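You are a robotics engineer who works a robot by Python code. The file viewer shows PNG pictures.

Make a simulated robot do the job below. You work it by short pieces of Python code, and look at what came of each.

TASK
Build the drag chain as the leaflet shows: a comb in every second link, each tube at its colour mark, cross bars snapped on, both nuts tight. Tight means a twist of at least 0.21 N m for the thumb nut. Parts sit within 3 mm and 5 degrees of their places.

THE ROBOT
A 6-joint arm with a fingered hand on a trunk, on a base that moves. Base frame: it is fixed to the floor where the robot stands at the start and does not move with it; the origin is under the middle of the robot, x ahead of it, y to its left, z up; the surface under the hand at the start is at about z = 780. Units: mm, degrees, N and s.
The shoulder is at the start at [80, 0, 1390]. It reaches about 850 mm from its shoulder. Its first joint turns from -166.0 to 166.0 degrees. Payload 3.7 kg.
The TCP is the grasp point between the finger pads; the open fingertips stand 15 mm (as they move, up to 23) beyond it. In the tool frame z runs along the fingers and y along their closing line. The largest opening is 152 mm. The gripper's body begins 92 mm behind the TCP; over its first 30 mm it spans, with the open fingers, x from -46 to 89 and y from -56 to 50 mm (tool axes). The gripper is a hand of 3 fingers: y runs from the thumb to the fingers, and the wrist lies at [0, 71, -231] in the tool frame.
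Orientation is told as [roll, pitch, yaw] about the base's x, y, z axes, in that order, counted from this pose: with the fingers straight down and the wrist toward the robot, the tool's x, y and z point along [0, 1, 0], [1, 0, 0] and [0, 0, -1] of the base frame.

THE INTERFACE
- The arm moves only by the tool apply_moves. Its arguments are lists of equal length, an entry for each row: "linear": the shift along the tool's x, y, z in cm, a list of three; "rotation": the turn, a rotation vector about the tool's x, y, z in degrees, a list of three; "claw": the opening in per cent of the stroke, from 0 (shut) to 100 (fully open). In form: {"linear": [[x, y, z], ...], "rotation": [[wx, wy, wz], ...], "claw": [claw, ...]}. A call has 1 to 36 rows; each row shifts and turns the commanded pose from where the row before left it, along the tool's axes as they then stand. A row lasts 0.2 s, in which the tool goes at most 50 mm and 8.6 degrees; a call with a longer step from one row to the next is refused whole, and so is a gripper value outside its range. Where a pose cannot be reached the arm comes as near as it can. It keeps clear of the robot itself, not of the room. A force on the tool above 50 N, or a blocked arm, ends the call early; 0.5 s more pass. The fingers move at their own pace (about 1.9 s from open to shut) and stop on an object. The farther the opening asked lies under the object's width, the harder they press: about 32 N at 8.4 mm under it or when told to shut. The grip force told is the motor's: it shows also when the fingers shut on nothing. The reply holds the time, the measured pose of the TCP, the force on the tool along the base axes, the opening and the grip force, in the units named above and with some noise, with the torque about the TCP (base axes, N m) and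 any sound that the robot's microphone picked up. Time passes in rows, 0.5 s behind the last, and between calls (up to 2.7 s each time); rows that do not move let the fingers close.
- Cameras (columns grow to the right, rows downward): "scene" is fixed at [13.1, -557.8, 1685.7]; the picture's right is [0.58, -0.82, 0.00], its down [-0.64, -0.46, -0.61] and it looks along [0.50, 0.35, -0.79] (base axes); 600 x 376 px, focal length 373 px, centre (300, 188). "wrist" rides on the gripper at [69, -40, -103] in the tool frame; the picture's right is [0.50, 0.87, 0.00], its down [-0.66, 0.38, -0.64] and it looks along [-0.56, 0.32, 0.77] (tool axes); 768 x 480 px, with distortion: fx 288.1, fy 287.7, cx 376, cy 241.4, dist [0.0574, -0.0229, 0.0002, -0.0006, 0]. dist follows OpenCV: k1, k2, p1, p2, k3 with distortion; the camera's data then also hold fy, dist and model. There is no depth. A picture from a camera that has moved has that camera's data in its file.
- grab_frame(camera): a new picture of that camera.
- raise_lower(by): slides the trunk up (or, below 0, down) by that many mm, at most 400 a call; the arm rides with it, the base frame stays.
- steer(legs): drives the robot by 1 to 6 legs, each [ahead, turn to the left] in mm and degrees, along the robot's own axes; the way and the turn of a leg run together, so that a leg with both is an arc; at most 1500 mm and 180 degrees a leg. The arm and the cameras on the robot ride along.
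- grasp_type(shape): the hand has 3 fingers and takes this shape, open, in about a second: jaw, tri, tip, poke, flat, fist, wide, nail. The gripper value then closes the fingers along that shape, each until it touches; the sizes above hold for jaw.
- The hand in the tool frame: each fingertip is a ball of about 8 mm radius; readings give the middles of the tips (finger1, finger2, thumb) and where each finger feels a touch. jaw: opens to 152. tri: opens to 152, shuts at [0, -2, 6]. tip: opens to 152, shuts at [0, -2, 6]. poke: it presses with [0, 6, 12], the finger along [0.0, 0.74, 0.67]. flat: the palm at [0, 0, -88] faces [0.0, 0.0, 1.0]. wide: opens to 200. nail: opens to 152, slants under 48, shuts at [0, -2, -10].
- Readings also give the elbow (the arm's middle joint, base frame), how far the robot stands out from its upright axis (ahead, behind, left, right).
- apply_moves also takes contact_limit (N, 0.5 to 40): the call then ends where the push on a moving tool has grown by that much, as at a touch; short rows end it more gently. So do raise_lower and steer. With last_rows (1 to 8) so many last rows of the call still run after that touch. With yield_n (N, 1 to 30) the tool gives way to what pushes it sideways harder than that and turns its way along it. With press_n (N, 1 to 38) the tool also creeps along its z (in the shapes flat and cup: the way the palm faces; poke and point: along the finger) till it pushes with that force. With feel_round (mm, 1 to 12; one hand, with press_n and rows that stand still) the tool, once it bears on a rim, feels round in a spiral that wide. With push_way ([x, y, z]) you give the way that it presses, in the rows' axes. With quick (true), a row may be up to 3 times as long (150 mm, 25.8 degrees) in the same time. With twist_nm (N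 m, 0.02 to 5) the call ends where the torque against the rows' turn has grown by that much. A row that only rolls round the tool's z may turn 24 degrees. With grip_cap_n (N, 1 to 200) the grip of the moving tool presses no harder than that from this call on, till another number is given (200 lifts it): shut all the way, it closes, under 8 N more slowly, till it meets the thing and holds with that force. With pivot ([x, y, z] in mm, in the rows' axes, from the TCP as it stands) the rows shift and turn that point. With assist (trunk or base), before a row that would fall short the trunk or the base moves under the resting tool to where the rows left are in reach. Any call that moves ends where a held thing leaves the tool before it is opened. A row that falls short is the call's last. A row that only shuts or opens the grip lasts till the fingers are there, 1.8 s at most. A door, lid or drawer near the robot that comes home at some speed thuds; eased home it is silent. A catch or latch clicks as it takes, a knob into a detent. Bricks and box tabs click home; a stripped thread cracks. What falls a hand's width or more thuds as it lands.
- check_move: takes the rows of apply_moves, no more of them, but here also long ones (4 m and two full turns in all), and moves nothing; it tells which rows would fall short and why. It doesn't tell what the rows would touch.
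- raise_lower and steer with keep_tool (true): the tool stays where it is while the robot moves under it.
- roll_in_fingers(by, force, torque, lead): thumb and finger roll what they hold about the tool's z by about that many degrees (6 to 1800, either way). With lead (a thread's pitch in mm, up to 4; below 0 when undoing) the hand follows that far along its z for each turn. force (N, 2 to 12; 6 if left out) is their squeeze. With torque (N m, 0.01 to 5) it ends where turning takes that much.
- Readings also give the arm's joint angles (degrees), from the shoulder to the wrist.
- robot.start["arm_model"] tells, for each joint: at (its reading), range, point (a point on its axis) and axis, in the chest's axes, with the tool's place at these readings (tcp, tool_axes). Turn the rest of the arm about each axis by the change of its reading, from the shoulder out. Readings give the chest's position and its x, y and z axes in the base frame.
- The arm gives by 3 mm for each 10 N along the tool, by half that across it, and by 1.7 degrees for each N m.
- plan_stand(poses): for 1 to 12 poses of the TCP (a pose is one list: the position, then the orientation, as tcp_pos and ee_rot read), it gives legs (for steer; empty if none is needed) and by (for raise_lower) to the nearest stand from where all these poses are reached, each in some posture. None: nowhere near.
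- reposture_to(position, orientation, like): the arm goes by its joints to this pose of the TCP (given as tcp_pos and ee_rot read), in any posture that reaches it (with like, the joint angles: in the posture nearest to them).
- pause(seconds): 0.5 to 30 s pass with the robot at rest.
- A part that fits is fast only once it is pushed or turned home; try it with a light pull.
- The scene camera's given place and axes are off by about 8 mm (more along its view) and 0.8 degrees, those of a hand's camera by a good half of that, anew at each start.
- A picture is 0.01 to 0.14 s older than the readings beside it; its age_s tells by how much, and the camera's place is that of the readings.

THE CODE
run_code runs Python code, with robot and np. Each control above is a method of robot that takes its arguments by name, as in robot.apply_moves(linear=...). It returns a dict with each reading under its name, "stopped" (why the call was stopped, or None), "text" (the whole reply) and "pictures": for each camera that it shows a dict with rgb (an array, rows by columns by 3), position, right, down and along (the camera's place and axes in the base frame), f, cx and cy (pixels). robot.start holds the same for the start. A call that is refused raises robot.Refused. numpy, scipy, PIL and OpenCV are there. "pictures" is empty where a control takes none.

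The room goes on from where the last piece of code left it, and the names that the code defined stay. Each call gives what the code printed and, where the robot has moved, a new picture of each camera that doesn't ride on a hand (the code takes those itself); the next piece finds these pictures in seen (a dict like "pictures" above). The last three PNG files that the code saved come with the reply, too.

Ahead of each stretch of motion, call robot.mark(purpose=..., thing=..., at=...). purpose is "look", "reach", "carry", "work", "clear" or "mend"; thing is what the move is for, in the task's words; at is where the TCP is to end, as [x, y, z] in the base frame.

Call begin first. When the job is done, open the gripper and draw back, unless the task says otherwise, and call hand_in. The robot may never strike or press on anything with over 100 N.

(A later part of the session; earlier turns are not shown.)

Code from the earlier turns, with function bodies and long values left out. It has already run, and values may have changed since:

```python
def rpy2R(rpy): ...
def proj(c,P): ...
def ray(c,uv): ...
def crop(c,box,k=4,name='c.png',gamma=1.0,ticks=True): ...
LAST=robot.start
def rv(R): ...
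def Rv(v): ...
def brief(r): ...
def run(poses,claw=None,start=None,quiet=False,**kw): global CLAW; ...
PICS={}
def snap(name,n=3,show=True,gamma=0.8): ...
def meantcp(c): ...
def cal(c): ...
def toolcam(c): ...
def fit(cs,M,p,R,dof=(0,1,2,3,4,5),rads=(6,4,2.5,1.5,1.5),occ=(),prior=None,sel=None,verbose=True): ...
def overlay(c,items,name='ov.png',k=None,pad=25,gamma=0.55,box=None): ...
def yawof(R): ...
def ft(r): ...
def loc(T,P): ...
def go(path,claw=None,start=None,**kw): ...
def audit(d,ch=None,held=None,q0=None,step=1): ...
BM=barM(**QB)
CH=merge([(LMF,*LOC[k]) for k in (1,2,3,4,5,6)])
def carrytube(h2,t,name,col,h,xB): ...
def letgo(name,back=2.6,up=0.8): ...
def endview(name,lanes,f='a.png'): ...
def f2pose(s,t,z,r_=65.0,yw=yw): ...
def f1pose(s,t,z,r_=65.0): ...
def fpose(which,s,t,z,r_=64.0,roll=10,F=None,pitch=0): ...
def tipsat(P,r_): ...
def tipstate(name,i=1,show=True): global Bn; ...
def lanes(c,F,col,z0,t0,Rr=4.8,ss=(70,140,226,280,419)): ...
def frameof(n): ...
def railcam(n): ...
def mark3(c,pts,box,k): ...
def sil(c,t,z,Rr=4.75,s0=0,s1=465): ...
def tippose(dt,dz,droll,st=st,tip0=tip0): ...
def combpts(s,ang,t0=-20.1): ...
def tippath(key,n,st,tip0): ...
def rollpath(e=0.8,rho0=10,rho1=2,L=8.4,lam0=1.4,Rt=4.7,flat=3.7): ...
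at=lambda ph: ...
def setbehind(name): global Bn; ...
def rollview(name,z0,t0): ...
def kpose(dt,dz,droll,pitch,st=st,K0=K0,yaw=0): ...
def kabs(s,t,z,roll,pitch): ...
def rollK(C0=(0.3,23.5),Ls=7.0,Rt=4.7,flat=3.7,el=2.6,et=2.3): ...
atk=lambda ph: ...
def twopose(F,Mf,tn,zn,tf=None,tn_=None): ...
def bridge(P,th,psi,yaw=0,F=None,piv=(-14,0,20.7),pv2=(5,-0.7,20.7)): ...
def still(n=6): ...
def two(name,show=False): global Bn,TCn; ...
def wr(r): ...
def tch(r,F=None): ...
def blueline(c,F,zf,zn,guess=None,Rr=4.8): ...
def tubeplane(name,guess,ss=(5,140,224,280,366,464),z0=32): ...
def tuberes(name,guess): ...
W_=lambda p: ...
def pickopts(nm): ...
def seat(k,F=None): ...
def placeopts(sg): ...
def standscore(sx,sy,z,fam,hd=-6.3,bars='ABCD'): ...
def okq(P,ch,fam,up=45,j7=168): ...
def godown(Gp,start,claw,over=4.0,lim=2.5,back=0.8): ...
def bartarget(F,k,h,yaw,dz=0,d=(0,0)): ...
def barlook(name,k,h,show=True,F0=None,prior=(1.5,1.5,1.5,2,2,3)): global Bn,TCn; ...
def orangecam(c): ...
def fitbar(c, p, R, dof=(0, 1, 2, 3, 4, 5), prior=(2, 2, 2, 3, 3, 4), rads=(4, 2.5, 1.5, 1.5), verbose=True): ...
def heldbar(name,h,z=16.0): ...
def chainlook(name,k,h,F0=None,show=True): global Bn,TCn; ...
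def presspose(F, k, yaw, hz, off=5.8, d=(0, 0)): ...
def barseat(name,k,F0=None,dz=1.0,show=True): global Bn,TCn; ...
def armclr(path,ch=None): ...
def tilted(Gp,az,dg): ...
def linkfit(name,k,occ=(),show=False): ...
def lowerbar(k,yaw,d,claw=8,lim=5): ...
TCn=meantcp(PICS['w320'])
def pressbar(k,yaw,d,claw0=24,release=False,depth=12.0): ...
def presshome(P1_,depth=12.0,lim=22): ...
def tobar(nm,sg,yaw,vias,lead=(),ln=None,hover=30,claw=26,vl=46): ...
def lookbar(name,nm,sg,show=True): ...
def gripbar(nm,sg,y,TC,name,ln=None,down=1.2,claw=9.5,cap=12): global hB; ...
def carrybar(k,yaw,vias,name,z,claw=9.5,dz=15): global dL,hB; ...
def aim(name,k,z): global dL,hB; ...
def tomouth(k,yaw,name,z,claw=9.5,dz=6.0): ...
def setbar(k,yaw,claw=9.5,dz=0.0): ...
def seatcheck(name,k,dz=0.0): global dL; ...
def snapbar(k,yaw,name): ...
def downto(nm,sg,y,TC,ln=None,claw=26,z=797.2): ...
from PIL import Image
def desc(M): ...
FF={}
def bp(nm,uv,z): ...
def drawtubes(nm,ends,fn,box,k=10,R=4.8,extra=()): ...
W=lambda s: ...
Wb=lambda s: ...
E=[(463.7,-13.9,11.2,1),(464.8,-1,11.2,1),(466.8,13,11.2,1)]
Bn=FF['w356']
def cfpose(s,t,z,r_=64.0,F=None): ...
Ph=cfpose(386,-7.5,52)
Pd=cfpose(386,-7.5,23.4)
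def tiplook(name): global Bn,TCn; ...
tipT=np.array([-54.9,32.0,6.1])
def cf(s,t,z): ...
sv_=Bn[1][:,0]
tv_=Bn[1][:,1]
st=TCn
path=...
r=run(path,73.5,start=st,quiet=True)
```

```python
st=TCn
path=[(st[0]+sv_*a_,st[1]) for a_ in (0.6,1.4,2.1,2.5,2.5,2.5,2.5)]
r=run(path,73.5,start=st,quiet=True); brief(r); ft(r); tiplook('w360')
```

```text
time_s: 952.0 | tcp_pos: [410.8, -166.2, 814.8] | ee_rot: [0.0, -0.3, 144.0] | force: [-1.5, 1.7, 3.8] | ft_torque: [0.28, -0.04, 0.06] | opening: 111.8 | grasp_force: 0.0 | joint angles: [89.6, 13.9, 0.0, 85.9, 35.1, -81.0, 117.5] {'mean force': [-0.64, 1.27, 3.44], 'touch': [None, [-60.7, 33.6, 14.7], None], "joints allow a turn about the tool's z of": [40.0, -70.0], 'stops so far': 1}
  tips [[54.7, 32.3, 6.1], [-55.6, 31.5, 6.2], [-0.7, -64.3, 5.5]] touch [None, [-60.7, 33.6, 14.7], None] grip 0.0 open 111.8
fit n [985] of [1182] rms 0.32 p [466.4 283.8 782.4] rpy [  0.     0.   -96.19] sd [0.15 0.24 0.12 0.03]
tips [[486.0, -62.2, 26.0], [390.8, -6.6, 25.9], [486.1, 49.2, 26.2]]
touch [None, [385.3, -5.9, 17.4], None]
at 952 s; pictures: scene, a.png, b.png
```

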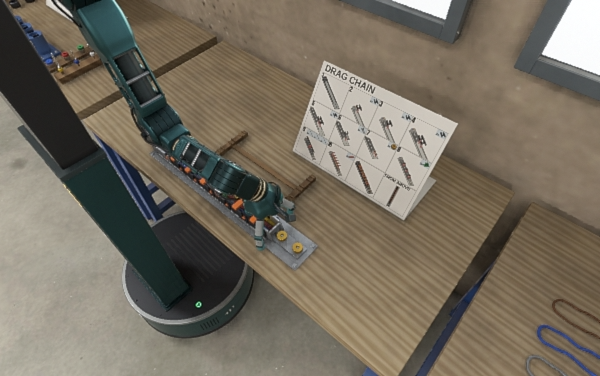

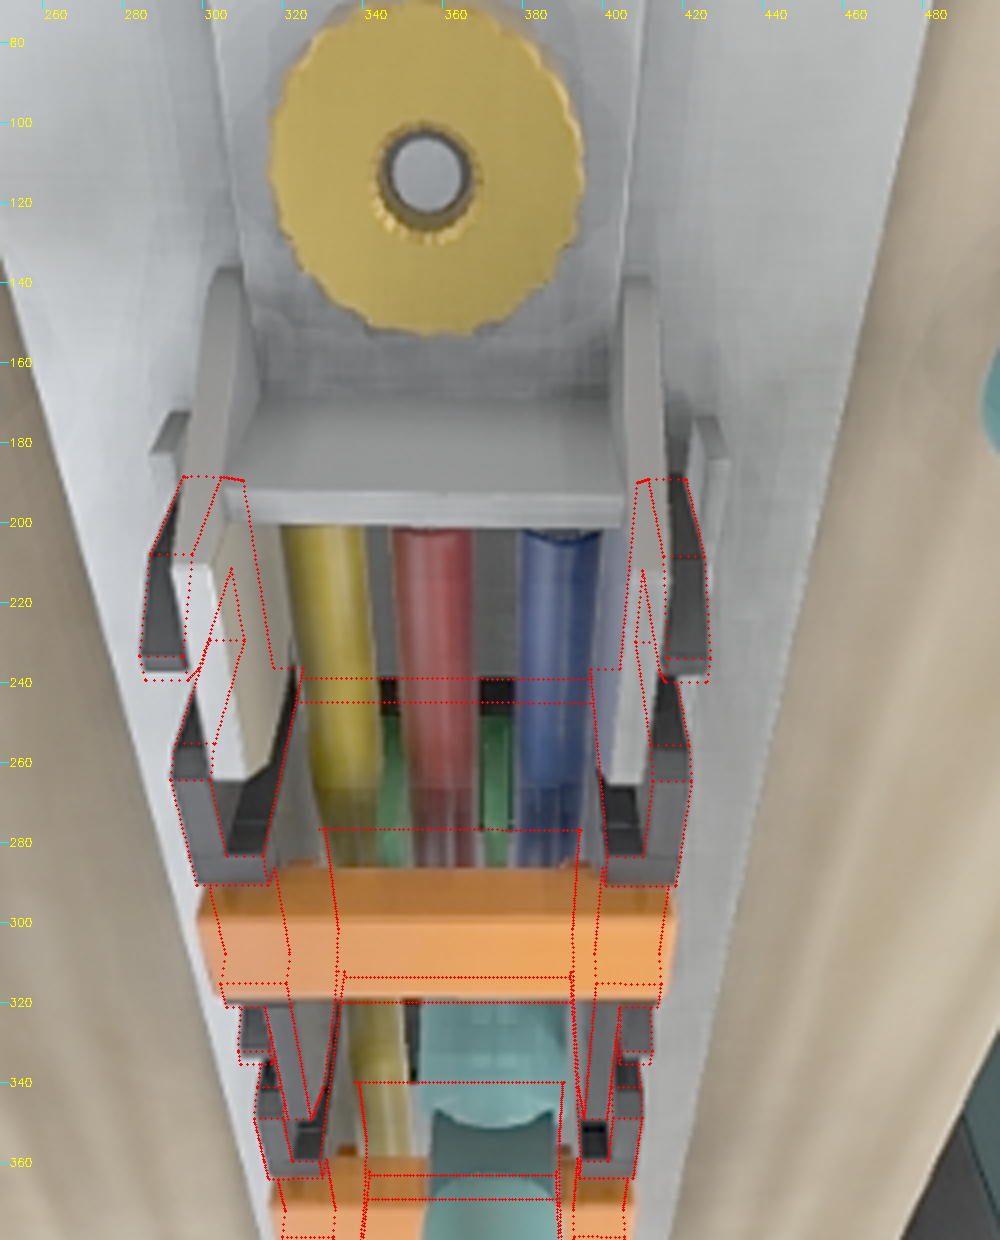

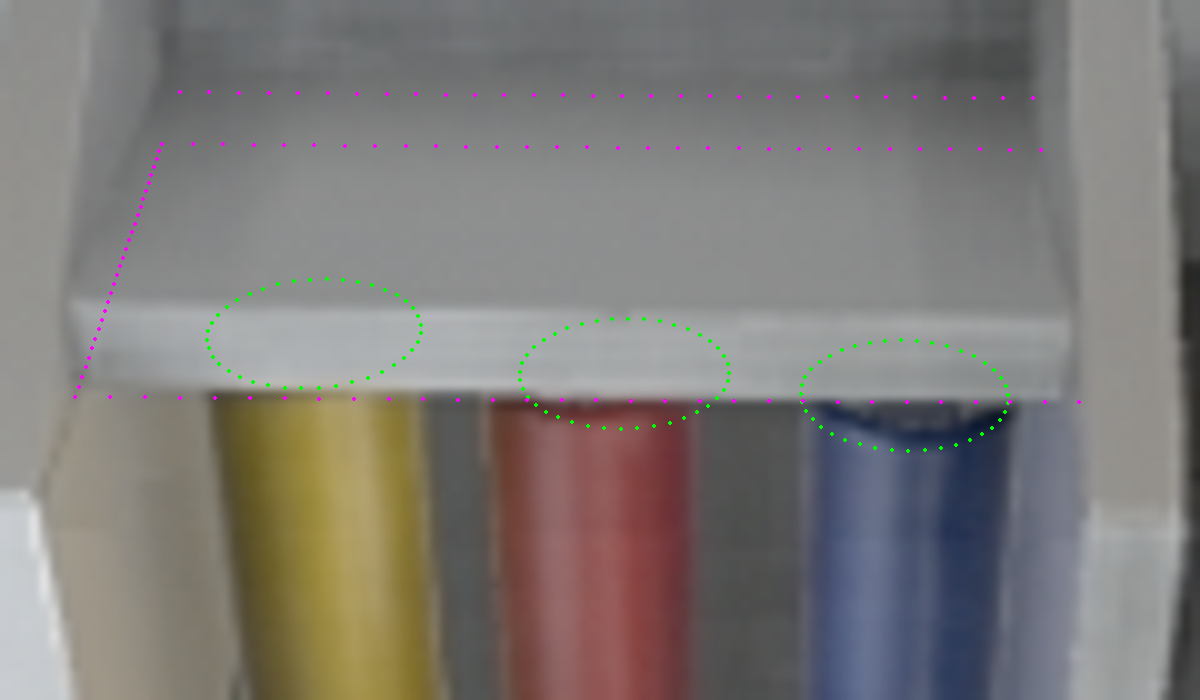

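```python
st=TCn
path=[(st[0]+sv_*a_,st[1]) for a_ in (0.6,1.3,1.9,2.2,2.2,2.2,2.2)]
r=run(path,73.5,start=st,quiet=True); brief(r); ft(r); tiplook('w361')
```

```text
time_s: 953.6 | tcp_pos: [409.1, -168.4, 815.1] | ee_rot: [-0.1, -0.3, 143.9] | force: [1.0, 1.7, 2.4] | ft_torque: [0.24, -0.04, -0.04] | opening: 112.2 | grasp_force: 0.1 | joint angles: [89.7, 14.1, 0.0, 85.6, 35.2, -80.9, 117.6] {'mean force': [0.78, 1.11, 3.59], 'touch': [None, [-57.3, 34.9, 16.6], None], "joints allow a turn about the tool's z of": [40.0, -70.0], 'stops so far': 1}
  tips [[54.7, 32.3, 6.1], [-54.9, 32.4, 6.4], [-0.7, -64.3, 5.5]] touch [None, [-57.3, 34.9, 16.6], None] grip 0.1 open 112.2
fit n [971] of [1147] rms 0.32 p [466.1  283.54 782.19] rpy [  0.     0.   -96.19] sd [0.15 0.26 0.11 0.04]
tips [[487.2, -62.6, 26.2], [392.2, -7.9, 26.2], [487.5, 48.7, 26.5]]
touch [None, [388.9, -8.9, 16.0], None]
at 954 s; pictures: scene, a.png, b.png
```

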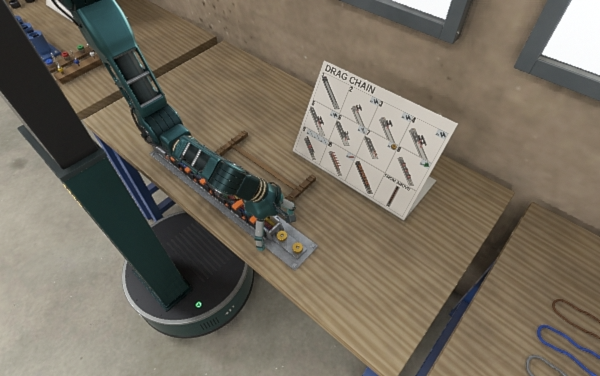

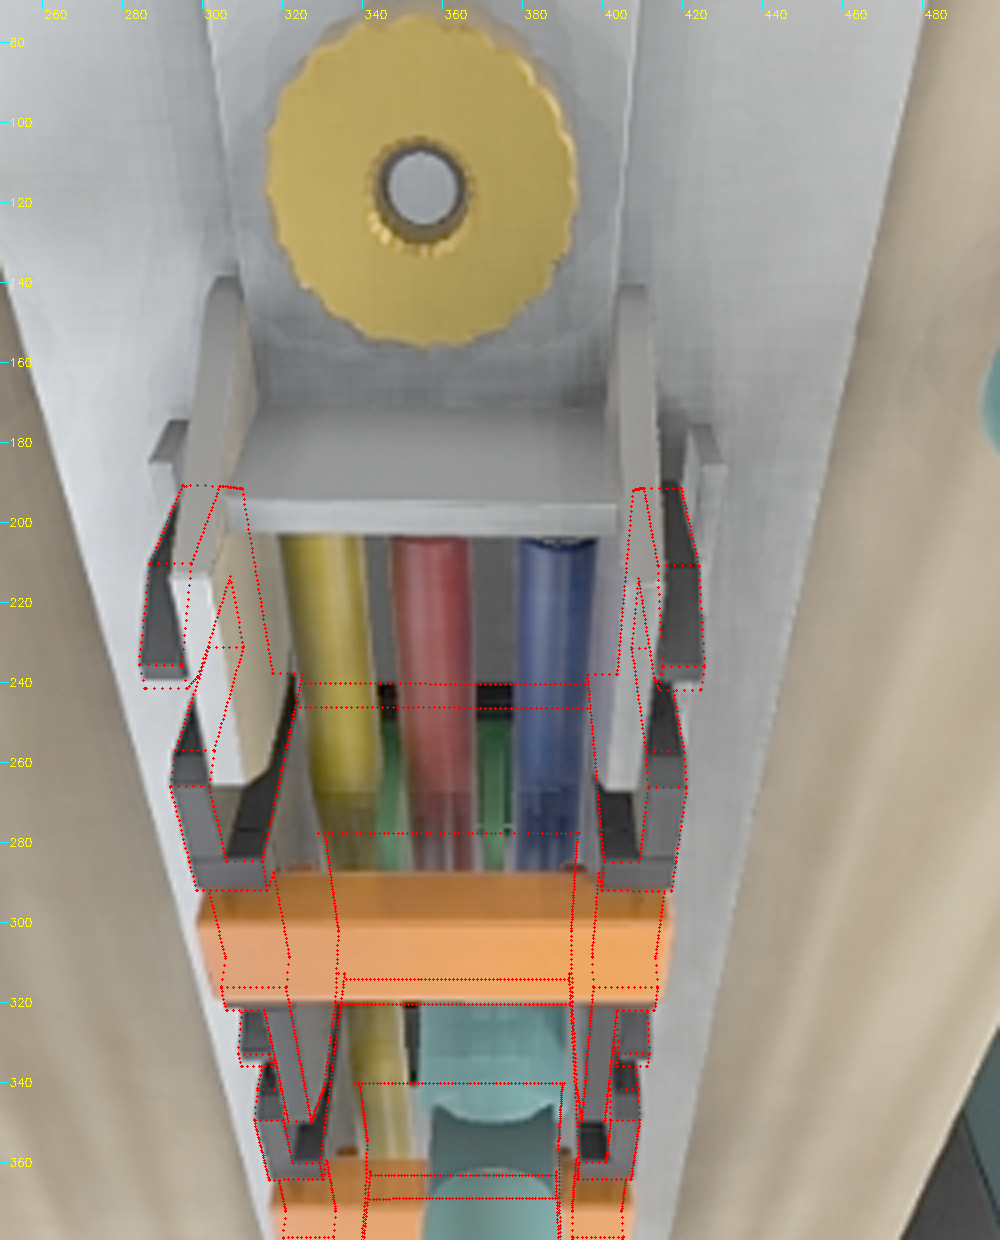

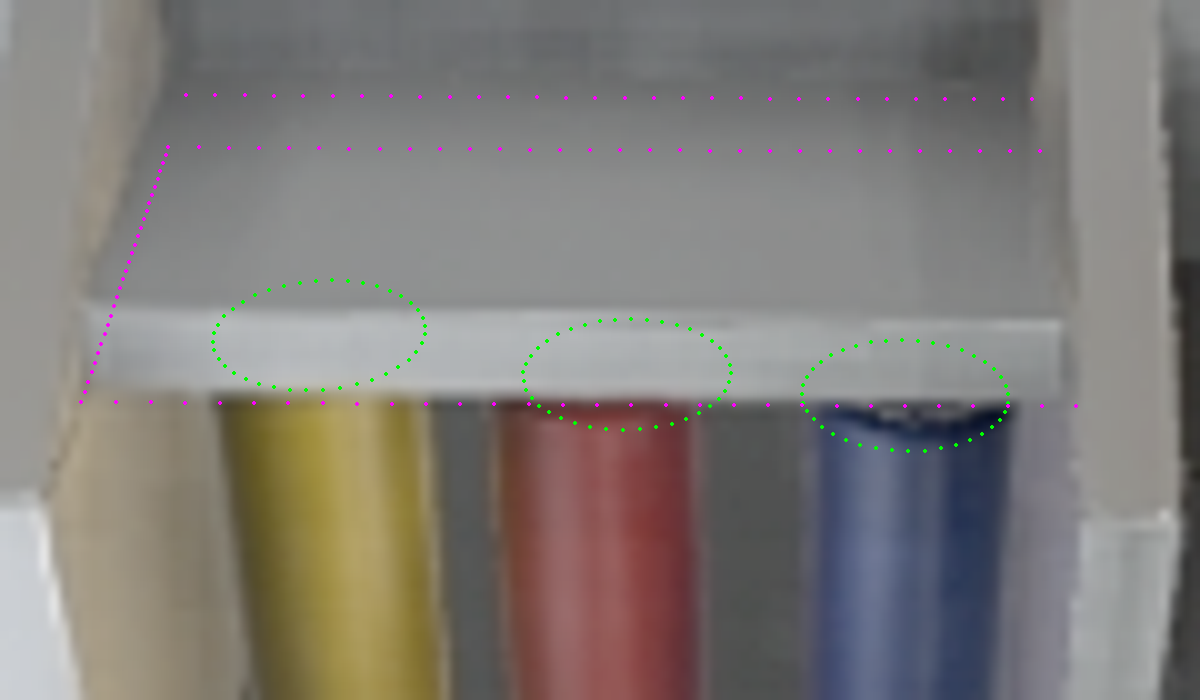

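```python
names=['w357','w358','w359','w360','w361']
ims=[np.array(Image.fromarray((255*(PICS[n]['rgb'][300:440,345:402]/255.)**0.9).astype(np.uint8)).resize((57*6,140*6),Image.BICUBIC)) for n in names]
im=np.hstack(ims); im[::60]=[255,0,0]; Image.fromarray(im).save('a.png')
from scipy.ndimage import map_coordinates
def endprof(nm,t,z=16.0):
    c=cal(nm); F_=FF[nm]; ss=np.arange(458,470,0.25); out=[]
    P=np.c_[ss,t+0*ss,z+0*ss]@F_[1].T+F_[0]; uv=proj(c,P); g=c['rgb'].astype(float).sum(2)
    return ss,np.mean([map_coordinates(g,[uv[:,1],uv[:,0]+d],order=3) for d in (-1.5,0,1.5)],0)
import matplotlib; matplotlib.use('Agg'); import matplotlib.pyplot as plt
fig,ax=plt.subplots(2,1,figsize=(12,9))
for nm,tb,tr in zip(['w356']+names,(-13.9,-13.9,-14.1,-14.5,-14.4,-14.5),(-1,-1,-1,0,0.4,0.4)):
    ax[0].plot(*endprof(nm,tb),label=nm); ax[1].plot(*endprof(nm,tr),label=nm)
ax[0].legend(); ax[0].grid(); ax[1].grid(); plt.savefig('b.png')
```

```text
Traceback (most recent call last):
  File "code489", line 9, in <module>
    import matplotlib; matplotlib.use('Agg'); import matplotlib.pyplot as plt
    ^^^^^^^^^^^^^^^^^
ModuleNotFoundError: No module named 'matplotlib'
at 954 s; pictures: a.png
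```

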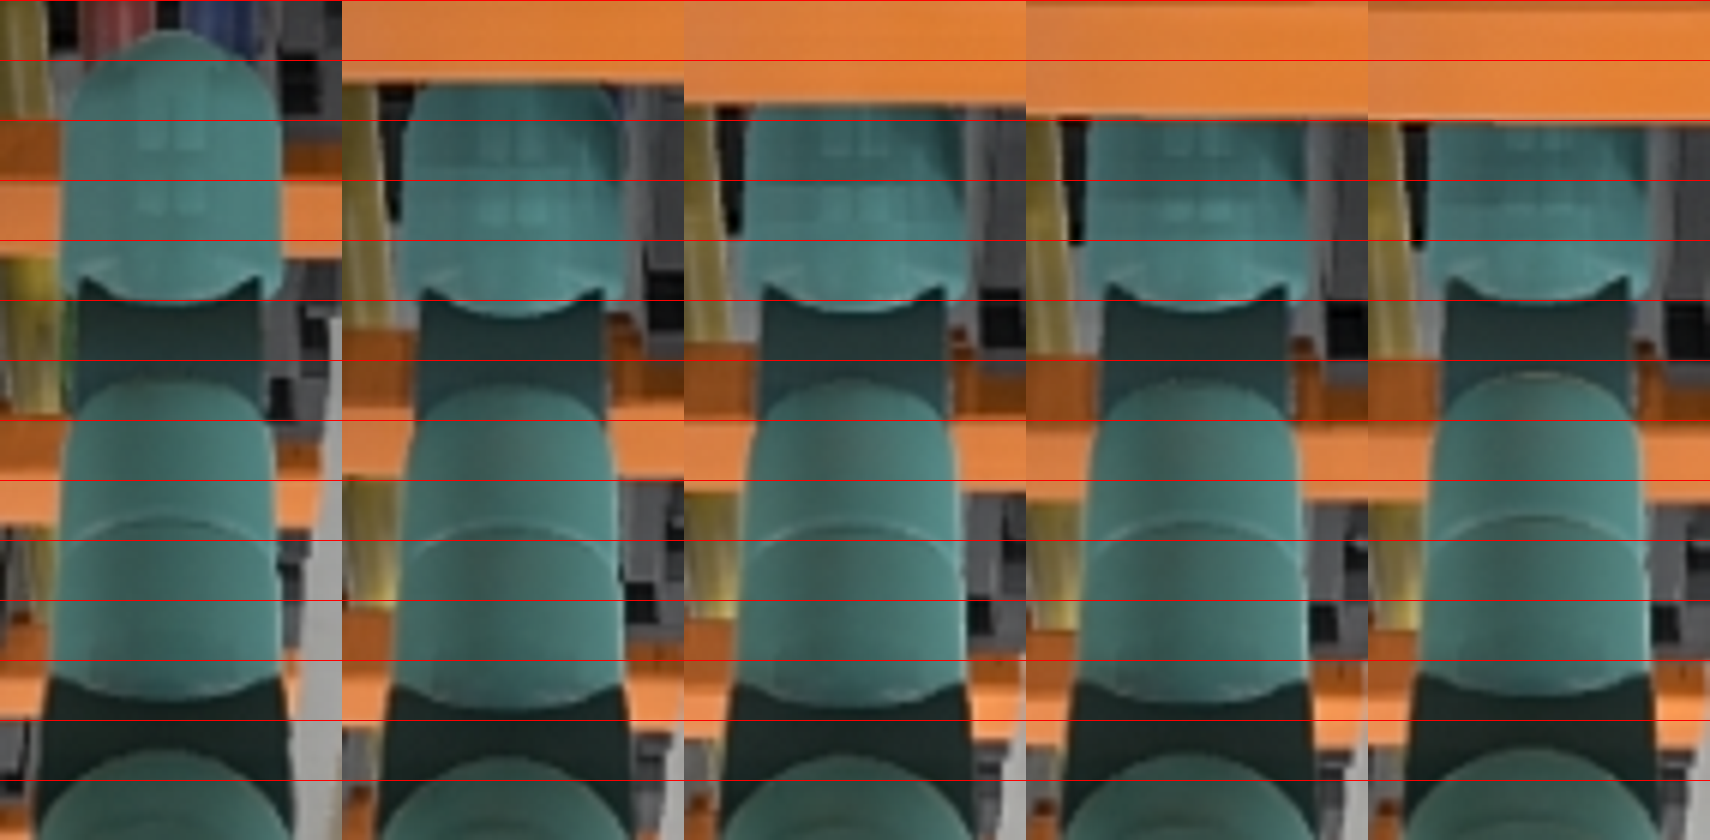

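```python
st=TCn
path=[(st[0]+sv_*a_-tv_*min(0.7,a_*0.5),st[1]) for a_ in (0.4,1.0,1.6,2.2,2.8,3.4,4.0,4.6,5.1,5.5,5.5,5.5,5.5)]
r=run(path,73.5,start=st,quiet=True); brief(r); ft(r); tiplook('w362')
```

```text
time_s: 956.3 | tcp_pos: [409.1, -172.2, 814.5] | ee_rot: [-0.3, -0.3, 143.9] | force: [1.7, 0.9, 5.2] | ft_torque: [0.37, -0.04, -0.09] | opening: 111.9 | grasp_force: 0.1 | joint angles: [89.7, 15.1, 0.0, 84.1, 35.2, -80.5, 117.4] {'mean force': [1.38, 0.76, 5.47], 'touch': [None, [-56.6, 37.0, 15.2], None], "joints allow a turn about the tool's z of": [40.0, -70.0], 'stops so far': 1}
  tips [[54.7, 32.3, 6.1], [-55.9, 31.4, 5.8], [-0.7, -64.3, 5.5]] touch [None, [-56.6, 37.0, 15.2], None] grip 0.1 open 111.9
fit n [957] of [1158] rms 0.33 p [466.03 284.02 782.59] rpy [  0.     0.   -96.12] sd [0.18 0.26 0.12 0.04]
tips [[492.2, -62.9, 25.2], [397.0, -6.6, 26.0], [492.7, 48.5, 25.6]]
touch [None, [393.5, -11.2, 16.7], None]
at 956 s; pictures: scene, a.png, b.png
```

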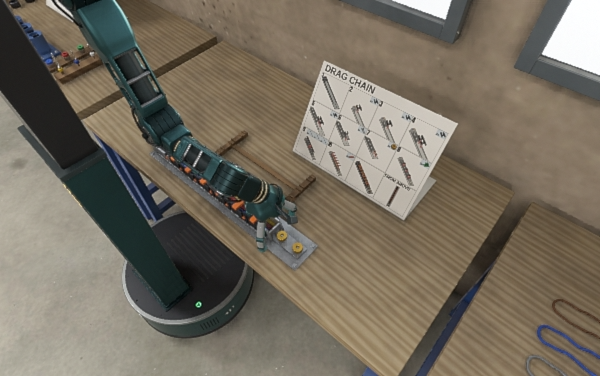

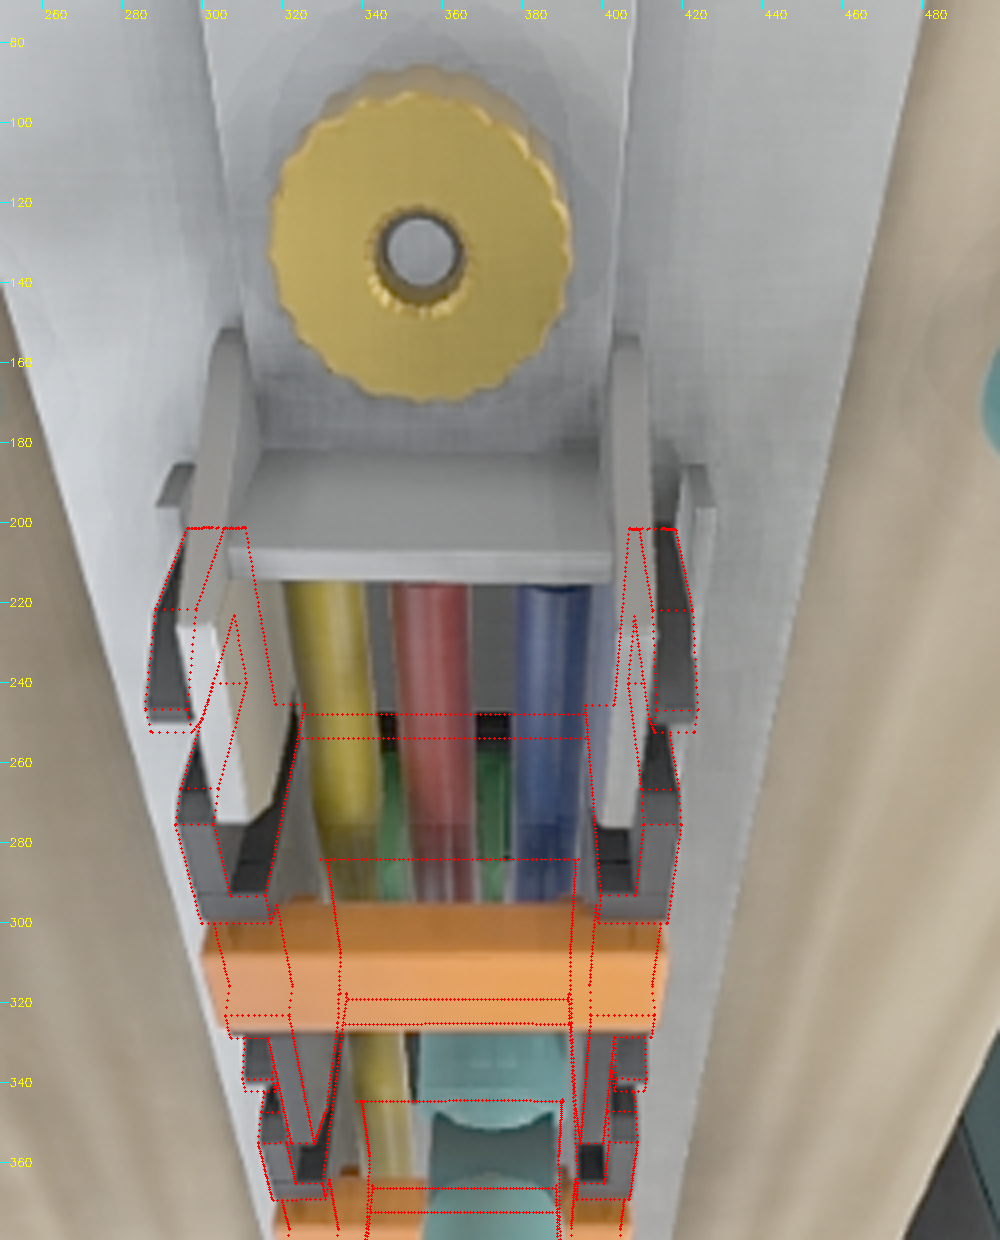

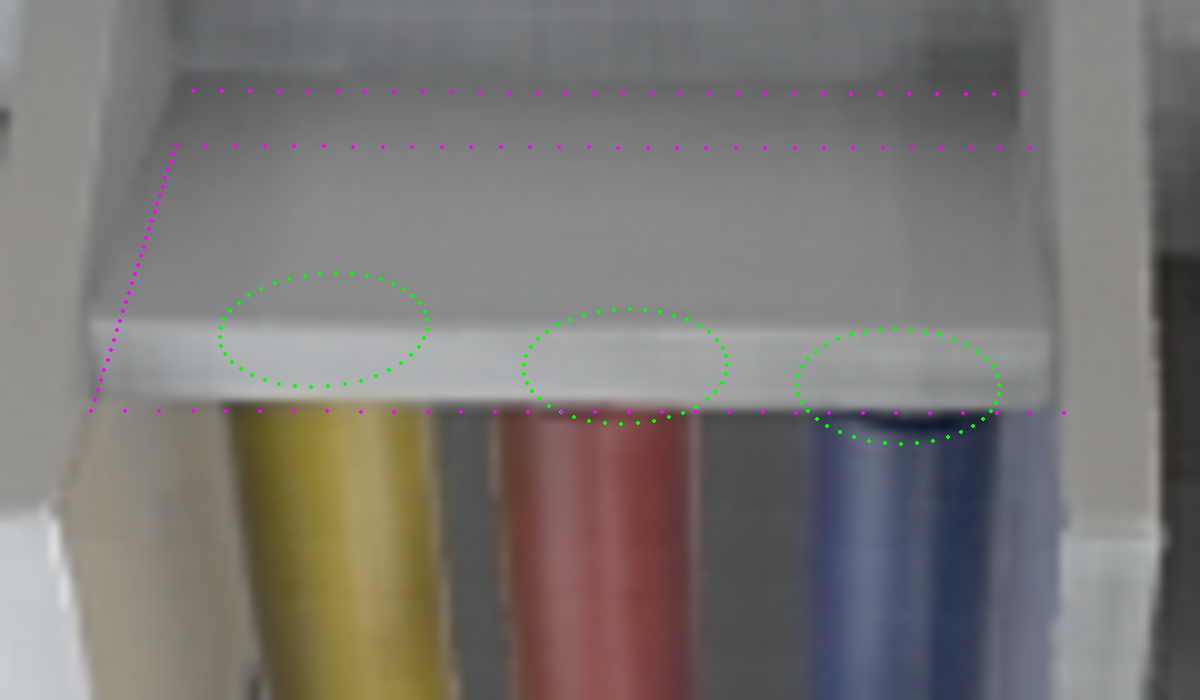

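```python
ims=[]
for nm in ('w349','w5','w357','w1'):
    a=PICS[nm]['rgb']; ct=toolcam(PICS[nm]); f=np.array(PICS[nm]['fingertips']); u=proj(ct,f[0]).round().astype(int); print(nm,f[0],u)
    box=(u[0]-50,u[1]-55,u[0]+130,u[1]+125); im=crop(ct,box,4,None,0.7); ims.append(im)
Image.fromarray(np.vstack([np.hstack(ims[:2]),np.hstack(ims[2:])])).save('a.png')
```

```text
w349 [23.3 14.4  6.5] [432 211]
w5 [48.3 27.5  5.9] [501 178]
w357 [54.7 32.3  6.1] [523 170]
w1 [72.6 41.8  6.2] [585 141]
at 956 s; pictures: a.png
```

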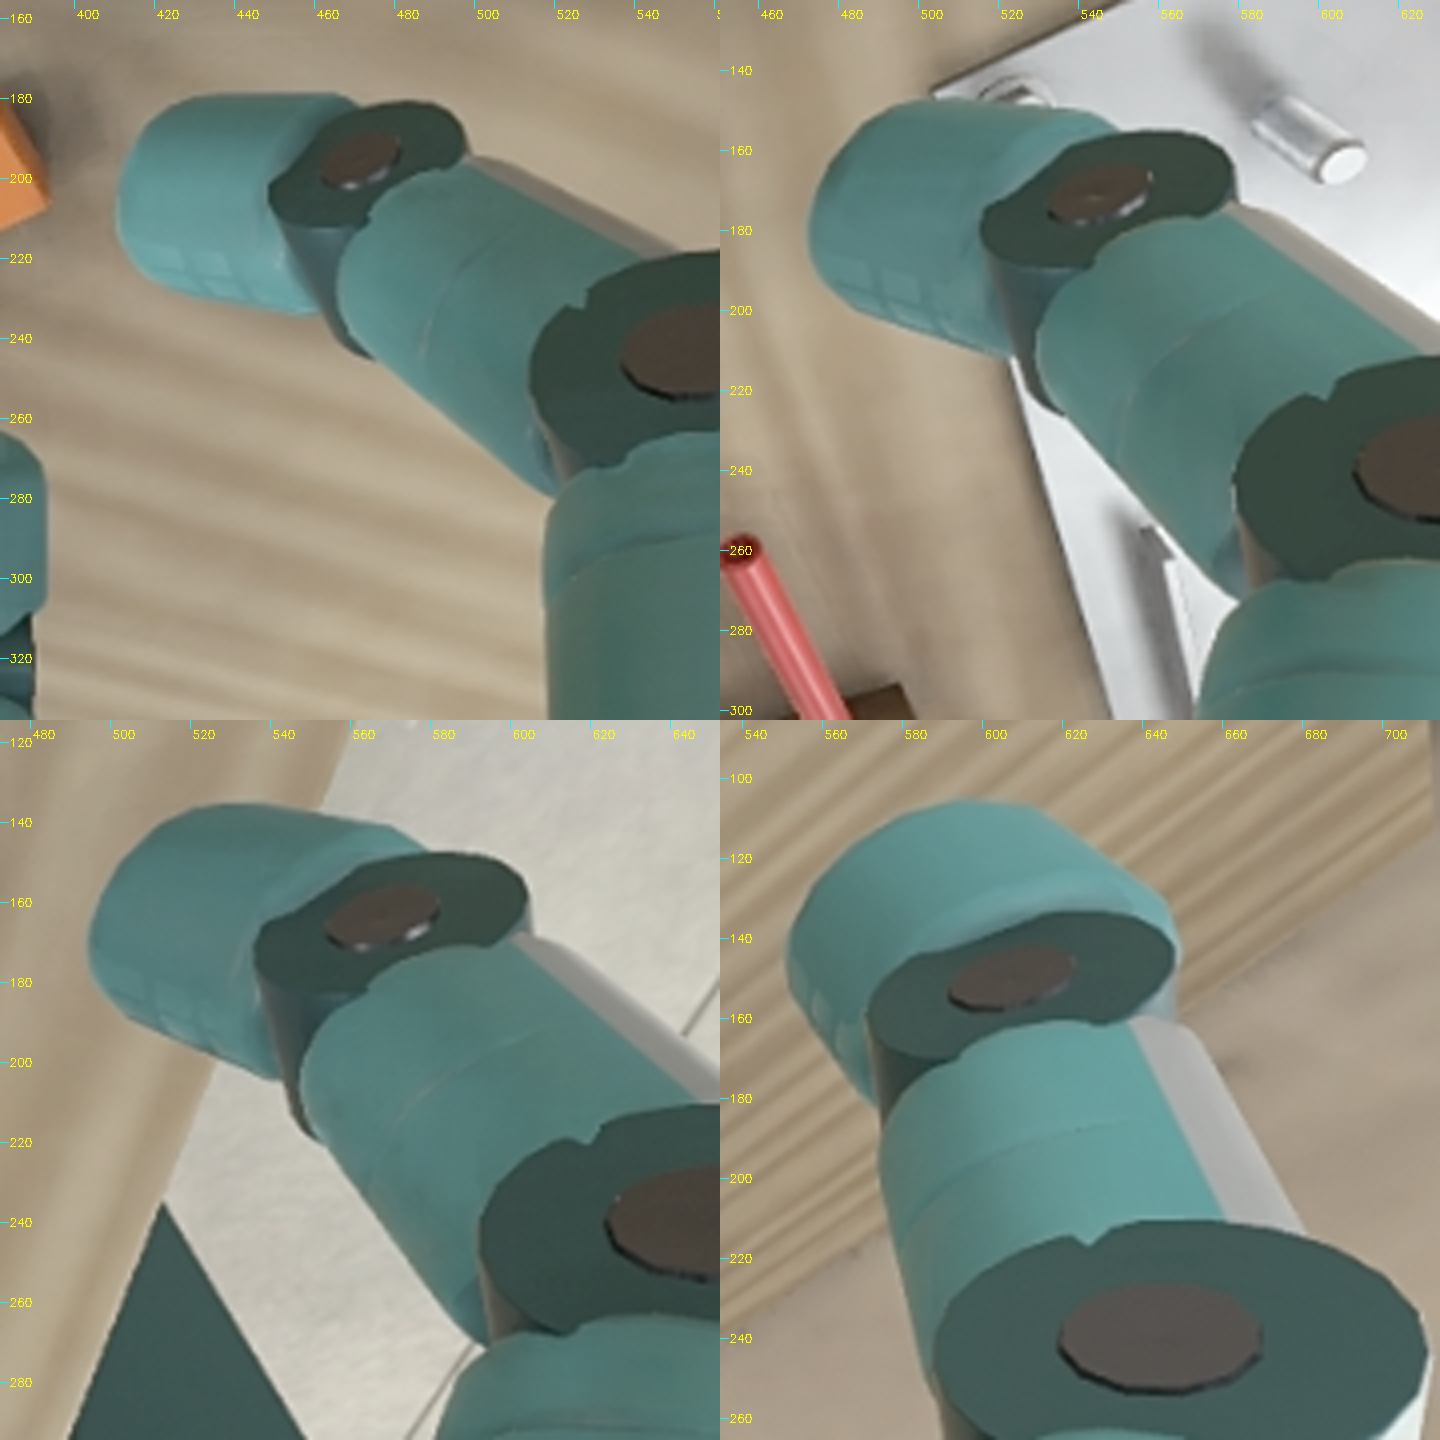

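```python
u_=np.array([0.866,0.5,0]); v_=np.array([0.5,-0.866,0])
for nm,uv,uv2 in (('w349',(471.5,195.3),(554,242.5)),('w5',(545.3,170.8),(631,239)),('w357',(568,163.5),(649,240)),('w1',(607.5,149.8),(644.5,239.5))):
    ct=toolcam(PICS[nm]); f=np.array(PICS[nm]['fingertips'])[0]; out=[]
    for p_,off_ in ((uv,10.0),(uv2,11.0)):
        d=ray(ct,np.array([p_],float))[0]; t_=(off_-ct['position']@v_)/(d@v_); P=ct['position']+d*t_; out.append((P@u_,P[2]))
    a=np.array(out[0]); b=np.array([f@u_,f[2]]); print(nm,np.round(out,1).tolist(),b.round(1),'len',np.linalg.norm(b-a).round(1),'lean',np.degrees(np.arctan2(a[0]-b[0],b[1]-a[1])).round(1))
def prof(nm,t,z,ss,ch=None):
    c=cal(nm); F_=FF[nm]; P=np.c_[ss,t+0*ss,z+0*ss]@F_[1].T+F_[0]; uv=proj(c,P); g=c['rgb'].astype(float); g=g.sum(2) if ch is None else g@np.array(ch)
    return np.mean([map_coordinates(g,[uv[:,1],uv[:,0]+d],order=3) for d in (-0.7,0,0.7)],0)
for nm in ['w356','w357','w358','w359','w360','w361','w362']:
    ss=np.arange(424,434,0.05); g=prof(nm,-6.9,6.4,ss,(-0.5,1,-0.5)); d=np.gradient(g); i=np.argmin(d); 
    s2=np.arange(429,437,0.05); g2=prof(nm,-6.9,4.7,s2); j=np.argmax(np.gradient(g2))
    s3=np.arange(470,476,0.05); g3=prof(nm,-7.5,26.8,s3); k_=np.argmax(np.gradient(g3))
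    print(nm,'comb edge',ss[i].round(2),'rib edge',s2[j].round(2),'wall',s3[k_].round(2))
```

```text
w349 [[43.3, -10.2], [54.5, -42.2]] [27.4  6.5] len 23.1 lean 43.7
w5 [[64.3, -14.1], [66.1, -48.0]] [55.6  5.9] len 21.8 lean 23.6
w357 [[69.8, -15.2], [68.1, -49.5]] [63.5  6.1] len 22.2 lean 16.4
w1 [[78.7, -16.6], [67.7, -49.1]] [83.8  6.2] len 23.3 lean -12.5
w356 comb edge 429.8 rib edge 433.25 wall 472.95
w357 comb edge 429.5 rib edge 434.6 wall 473.25
w358 comb edge 430.35 rib edge 435.5 wall 473.05
w359 comb edge 429.9 rib edge 435.45 wall 473.1
w360 comb edge 430.3 rib edge 435.85 wall 473.05
w361 comb edge 429.75 rib edge 435.6 wall 473.25
w362 comb edge 430.15 rib edge 436.15 wall 473.15
at 956 s; pictures: none, as the robot has not moved
```

```python
st=TCn; tipT=np.array([-72.6,41.6,6.2])
Ph=cf(312,-8.7,52); Pd=cf(312,-8.7,24); print(loc(Bn,Ph[0]).round(1),tipsat(Pd,84))
ups=[(st[0]+[0,0,z_]-sv_*a_,st[1]) for z_,a_ in ((2,0),(7,0.5),(16,1.5),(27,4))]
u0=ups[-1]; rest=[(u0[0]+(Ph[0]-u0[0])*f_+[0,0,5*np.sin(np.pi*f_)],u0[1]@Rv(rv(u0[1].T@Ph[1])*f_)) for f_ in (0.15,0.42,0.7,0.92,1,1)]
path=ups+rest; audit(path+[Pd])
robot.mark(purpose='mend',thing='blue tube',at=Pd[0].round().tolist())
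r=go(path,[73.5]*4+[82,92,100,100,100,100],start=st); ft(r); tiplook('w363')
```

```text
[[395.7  -9.   58.2]] [[438.0, -82.0, 24.0], [312.0, -9.0, 24.0], [438.0, 64.0, 24.0]]
q min [ 90.   4.  85.  35. -89. 118.] max [ 91.  15. 104.  35. -81. 122.] jump 5.3 leaf 221.0 wall 571.0 low [798, 803, 812, 823, 825, 828, 827, 824, 823, 823, 795]
time_s: 958.6 | tcp_pos: [414.3, -108.5, 840.1] | ee_rot: [0.5, 0.0, 144.5] | force: [-0.2, 0.8, 0.7] | ft_torque: [-0.02, 0.01, 0.01] | opening: 152.0 | grasp_force: 0.1 | joint angles: [90.6, 4.2, 0.0, 104.1, 35.2, -88.2, 120.9] {"joints allow a turn about the tool's z of": [40.0, -40.0], 'stops so far': 1}
   err [-0.6 -0.1 -0.7] [-0.41  0.29  0.62]
  tips [[73.3, 41.4, 5.9], [-74.0, 42.2, 6.1], [-0.2, -83.7, 5.9]] touch None grip 0.1 open 152.0
fit n [1483] of [1862] rms 0.32 p [465.59 284.53 782.82] rpy [  0.     0.   -96.11] sd [0.07 0.16 0.1  0.02]
tips [[440.7, -81.5, 50.8], [312.0, -9.8, 49.3], [438.1, 63.6, 50.2]]
at 959 s; pictures: scene, a.png, b.png
```

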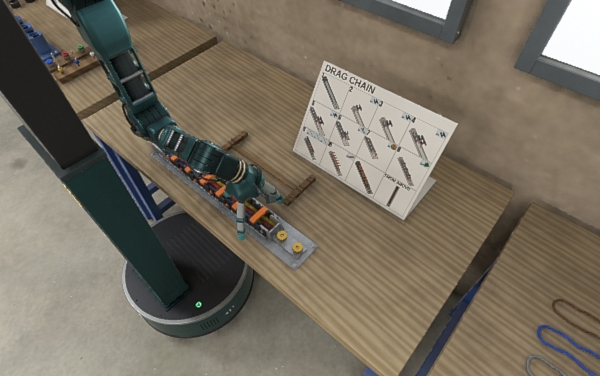

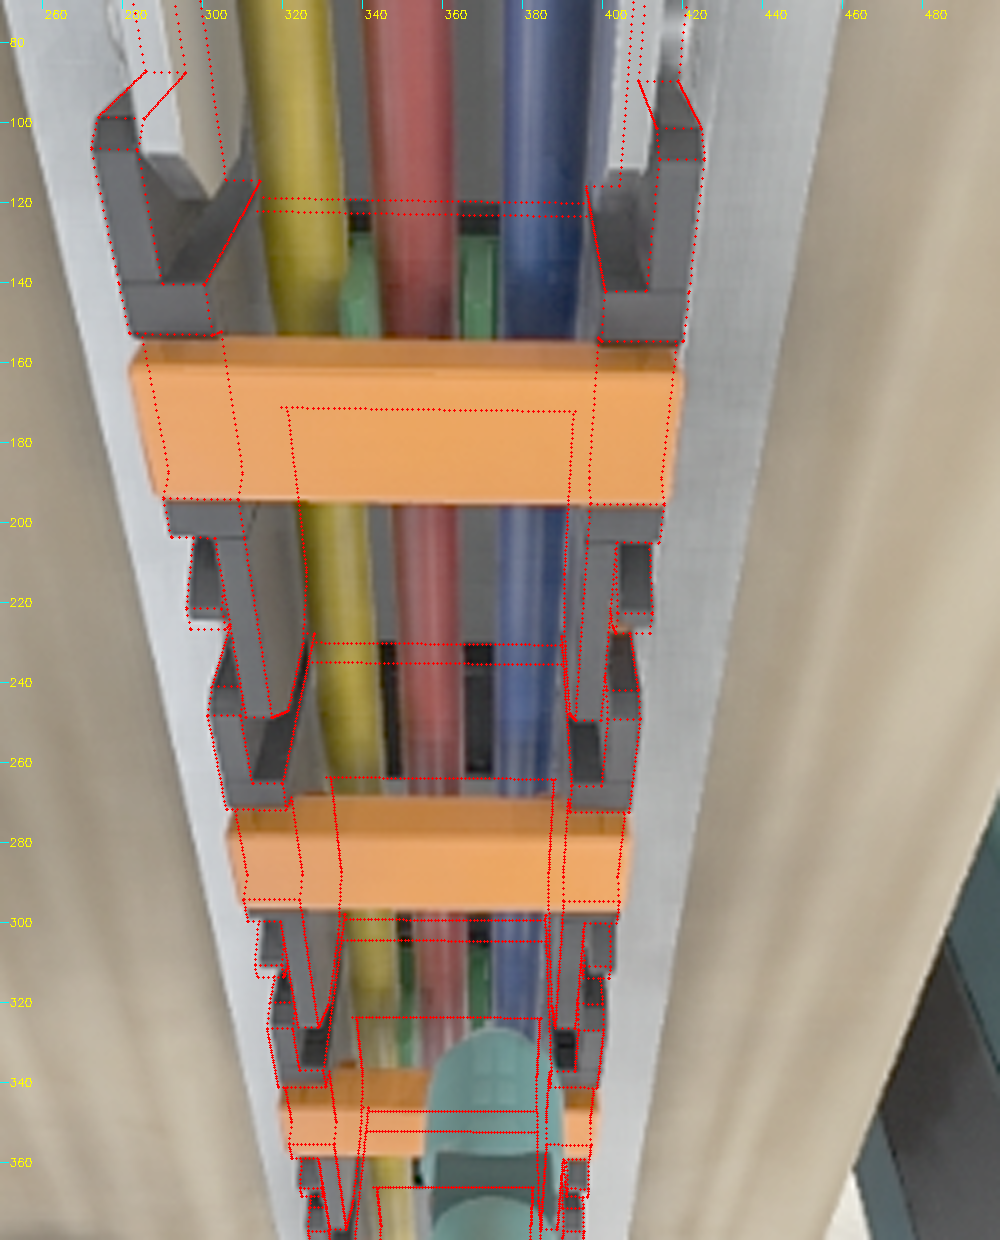

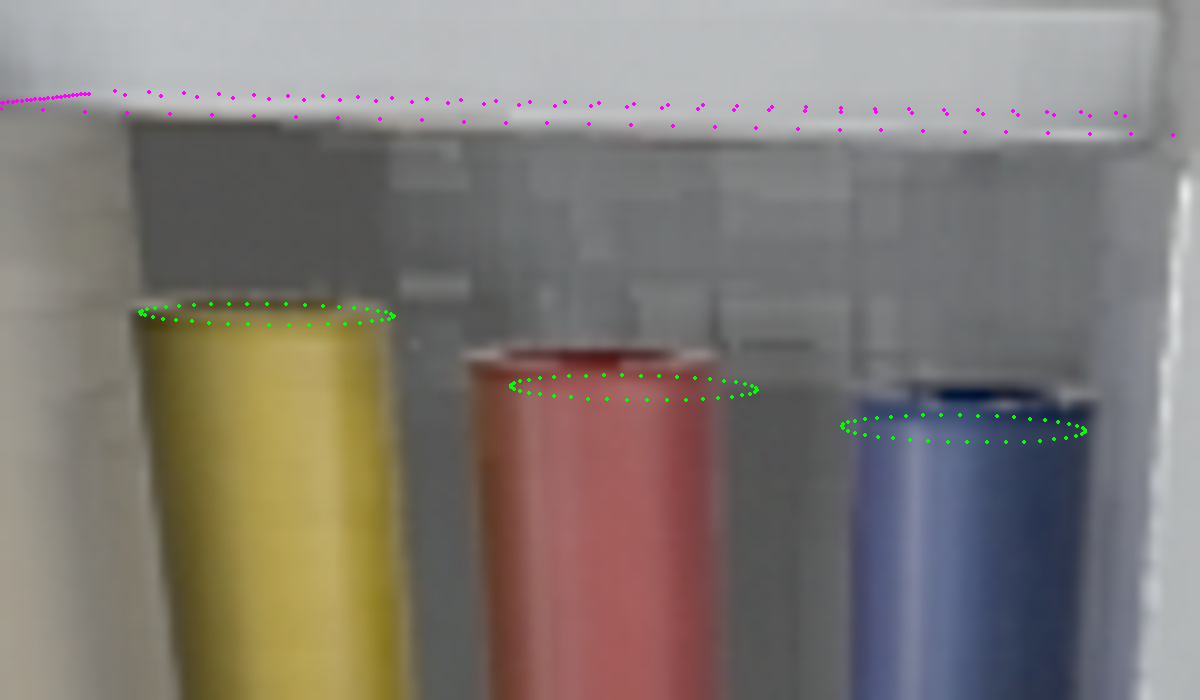

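```python
tipT=np.array([-73.3,42.0,6.1])
def ends(nm,ts):
    out=[]
    for t_,ch in zip(ts,((1,0,-1),(1,-0.5,-0.5),(-1,0,1))):
        ss=np.arange(461,472,0.05); g=np.mean([prof(nm,t_+d_,11.2+np.sqrt(4.8**2-d_**2),ss,ch) for d_ in (-3.5,-3,3,3.5)],0); h=(np.median(g[:30])+np.median(g[-20:]))/2; out.append(ss[np.argmax(g<h)])
    s3=np.arange(470.5,476,0.05); w=s3[np.argmax(np.gradient(prof(nm,-7.5,26.8,s3)))]
    return np.round(out,2),w.round(2)
print(ends('w356',(13,-1,-13.9)),ends('w363',(13.1,0.5,-14.4)))
path=[cf(312,-9.2,47),cf(312,-8.7,42),cf(312,-8.6,36),cf(312,-8.6,31),cf(312,-8.8,27.5),cf(312,-8.9,25.3)]+[cf(312,-8.9,24.2)]*4
r=run(path,100,start=TCn,quiet=True); brief(r); ft(r); tiplook('w364'); print(ends('w364',(13.1,0.5,-14.4)))
```

```text
(array([467.1, 465.4, 464.2]), np.float64(472.95)) (array([467.1 , 465.9 , 464.95]), np.float64(472.8))
time_s: 960.7 | tcp_pos: [413.6, -108.8, 813.5] | ee_rot: [0.0, 0.2, 144.0] | force: [-0.2, -0.1, 0.0] | ft_torque: [0.03, 0.02, 0.0] | opening: 152.0 | grasp_force: 0.0 | joint angles: [90.9, 3.6, 0.0, 99.3, 35.6, -83.9, 118.3] {'mean force': [0.02, 0.06, -0.26], "joints allow a turn about the tool's z of": [40.0, -50.0], 'stops so far': 1}
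  tips [[73.3, 41.4, 5.9], [-74.0, 42.2, 6.1], [-0.2, -83.7, 5.9]] touch None grip 0.0 open 152.0
fit n [1194] of [1509] rms 0.33 p [465.35 284.34 781.6 ] rpy [  0.    0.  -96.1] sd [0.06 0.19 0.08 0.03]
tips [[439.4, -82.0, 25.4], [311.3, -9.2, 25.3], [438.1, 63.1, 25.9]]
(array([467.15, 466.  , 464.95]), np.float64(473.1))
at 961 s; pictures: scene, a.png, b.png
```

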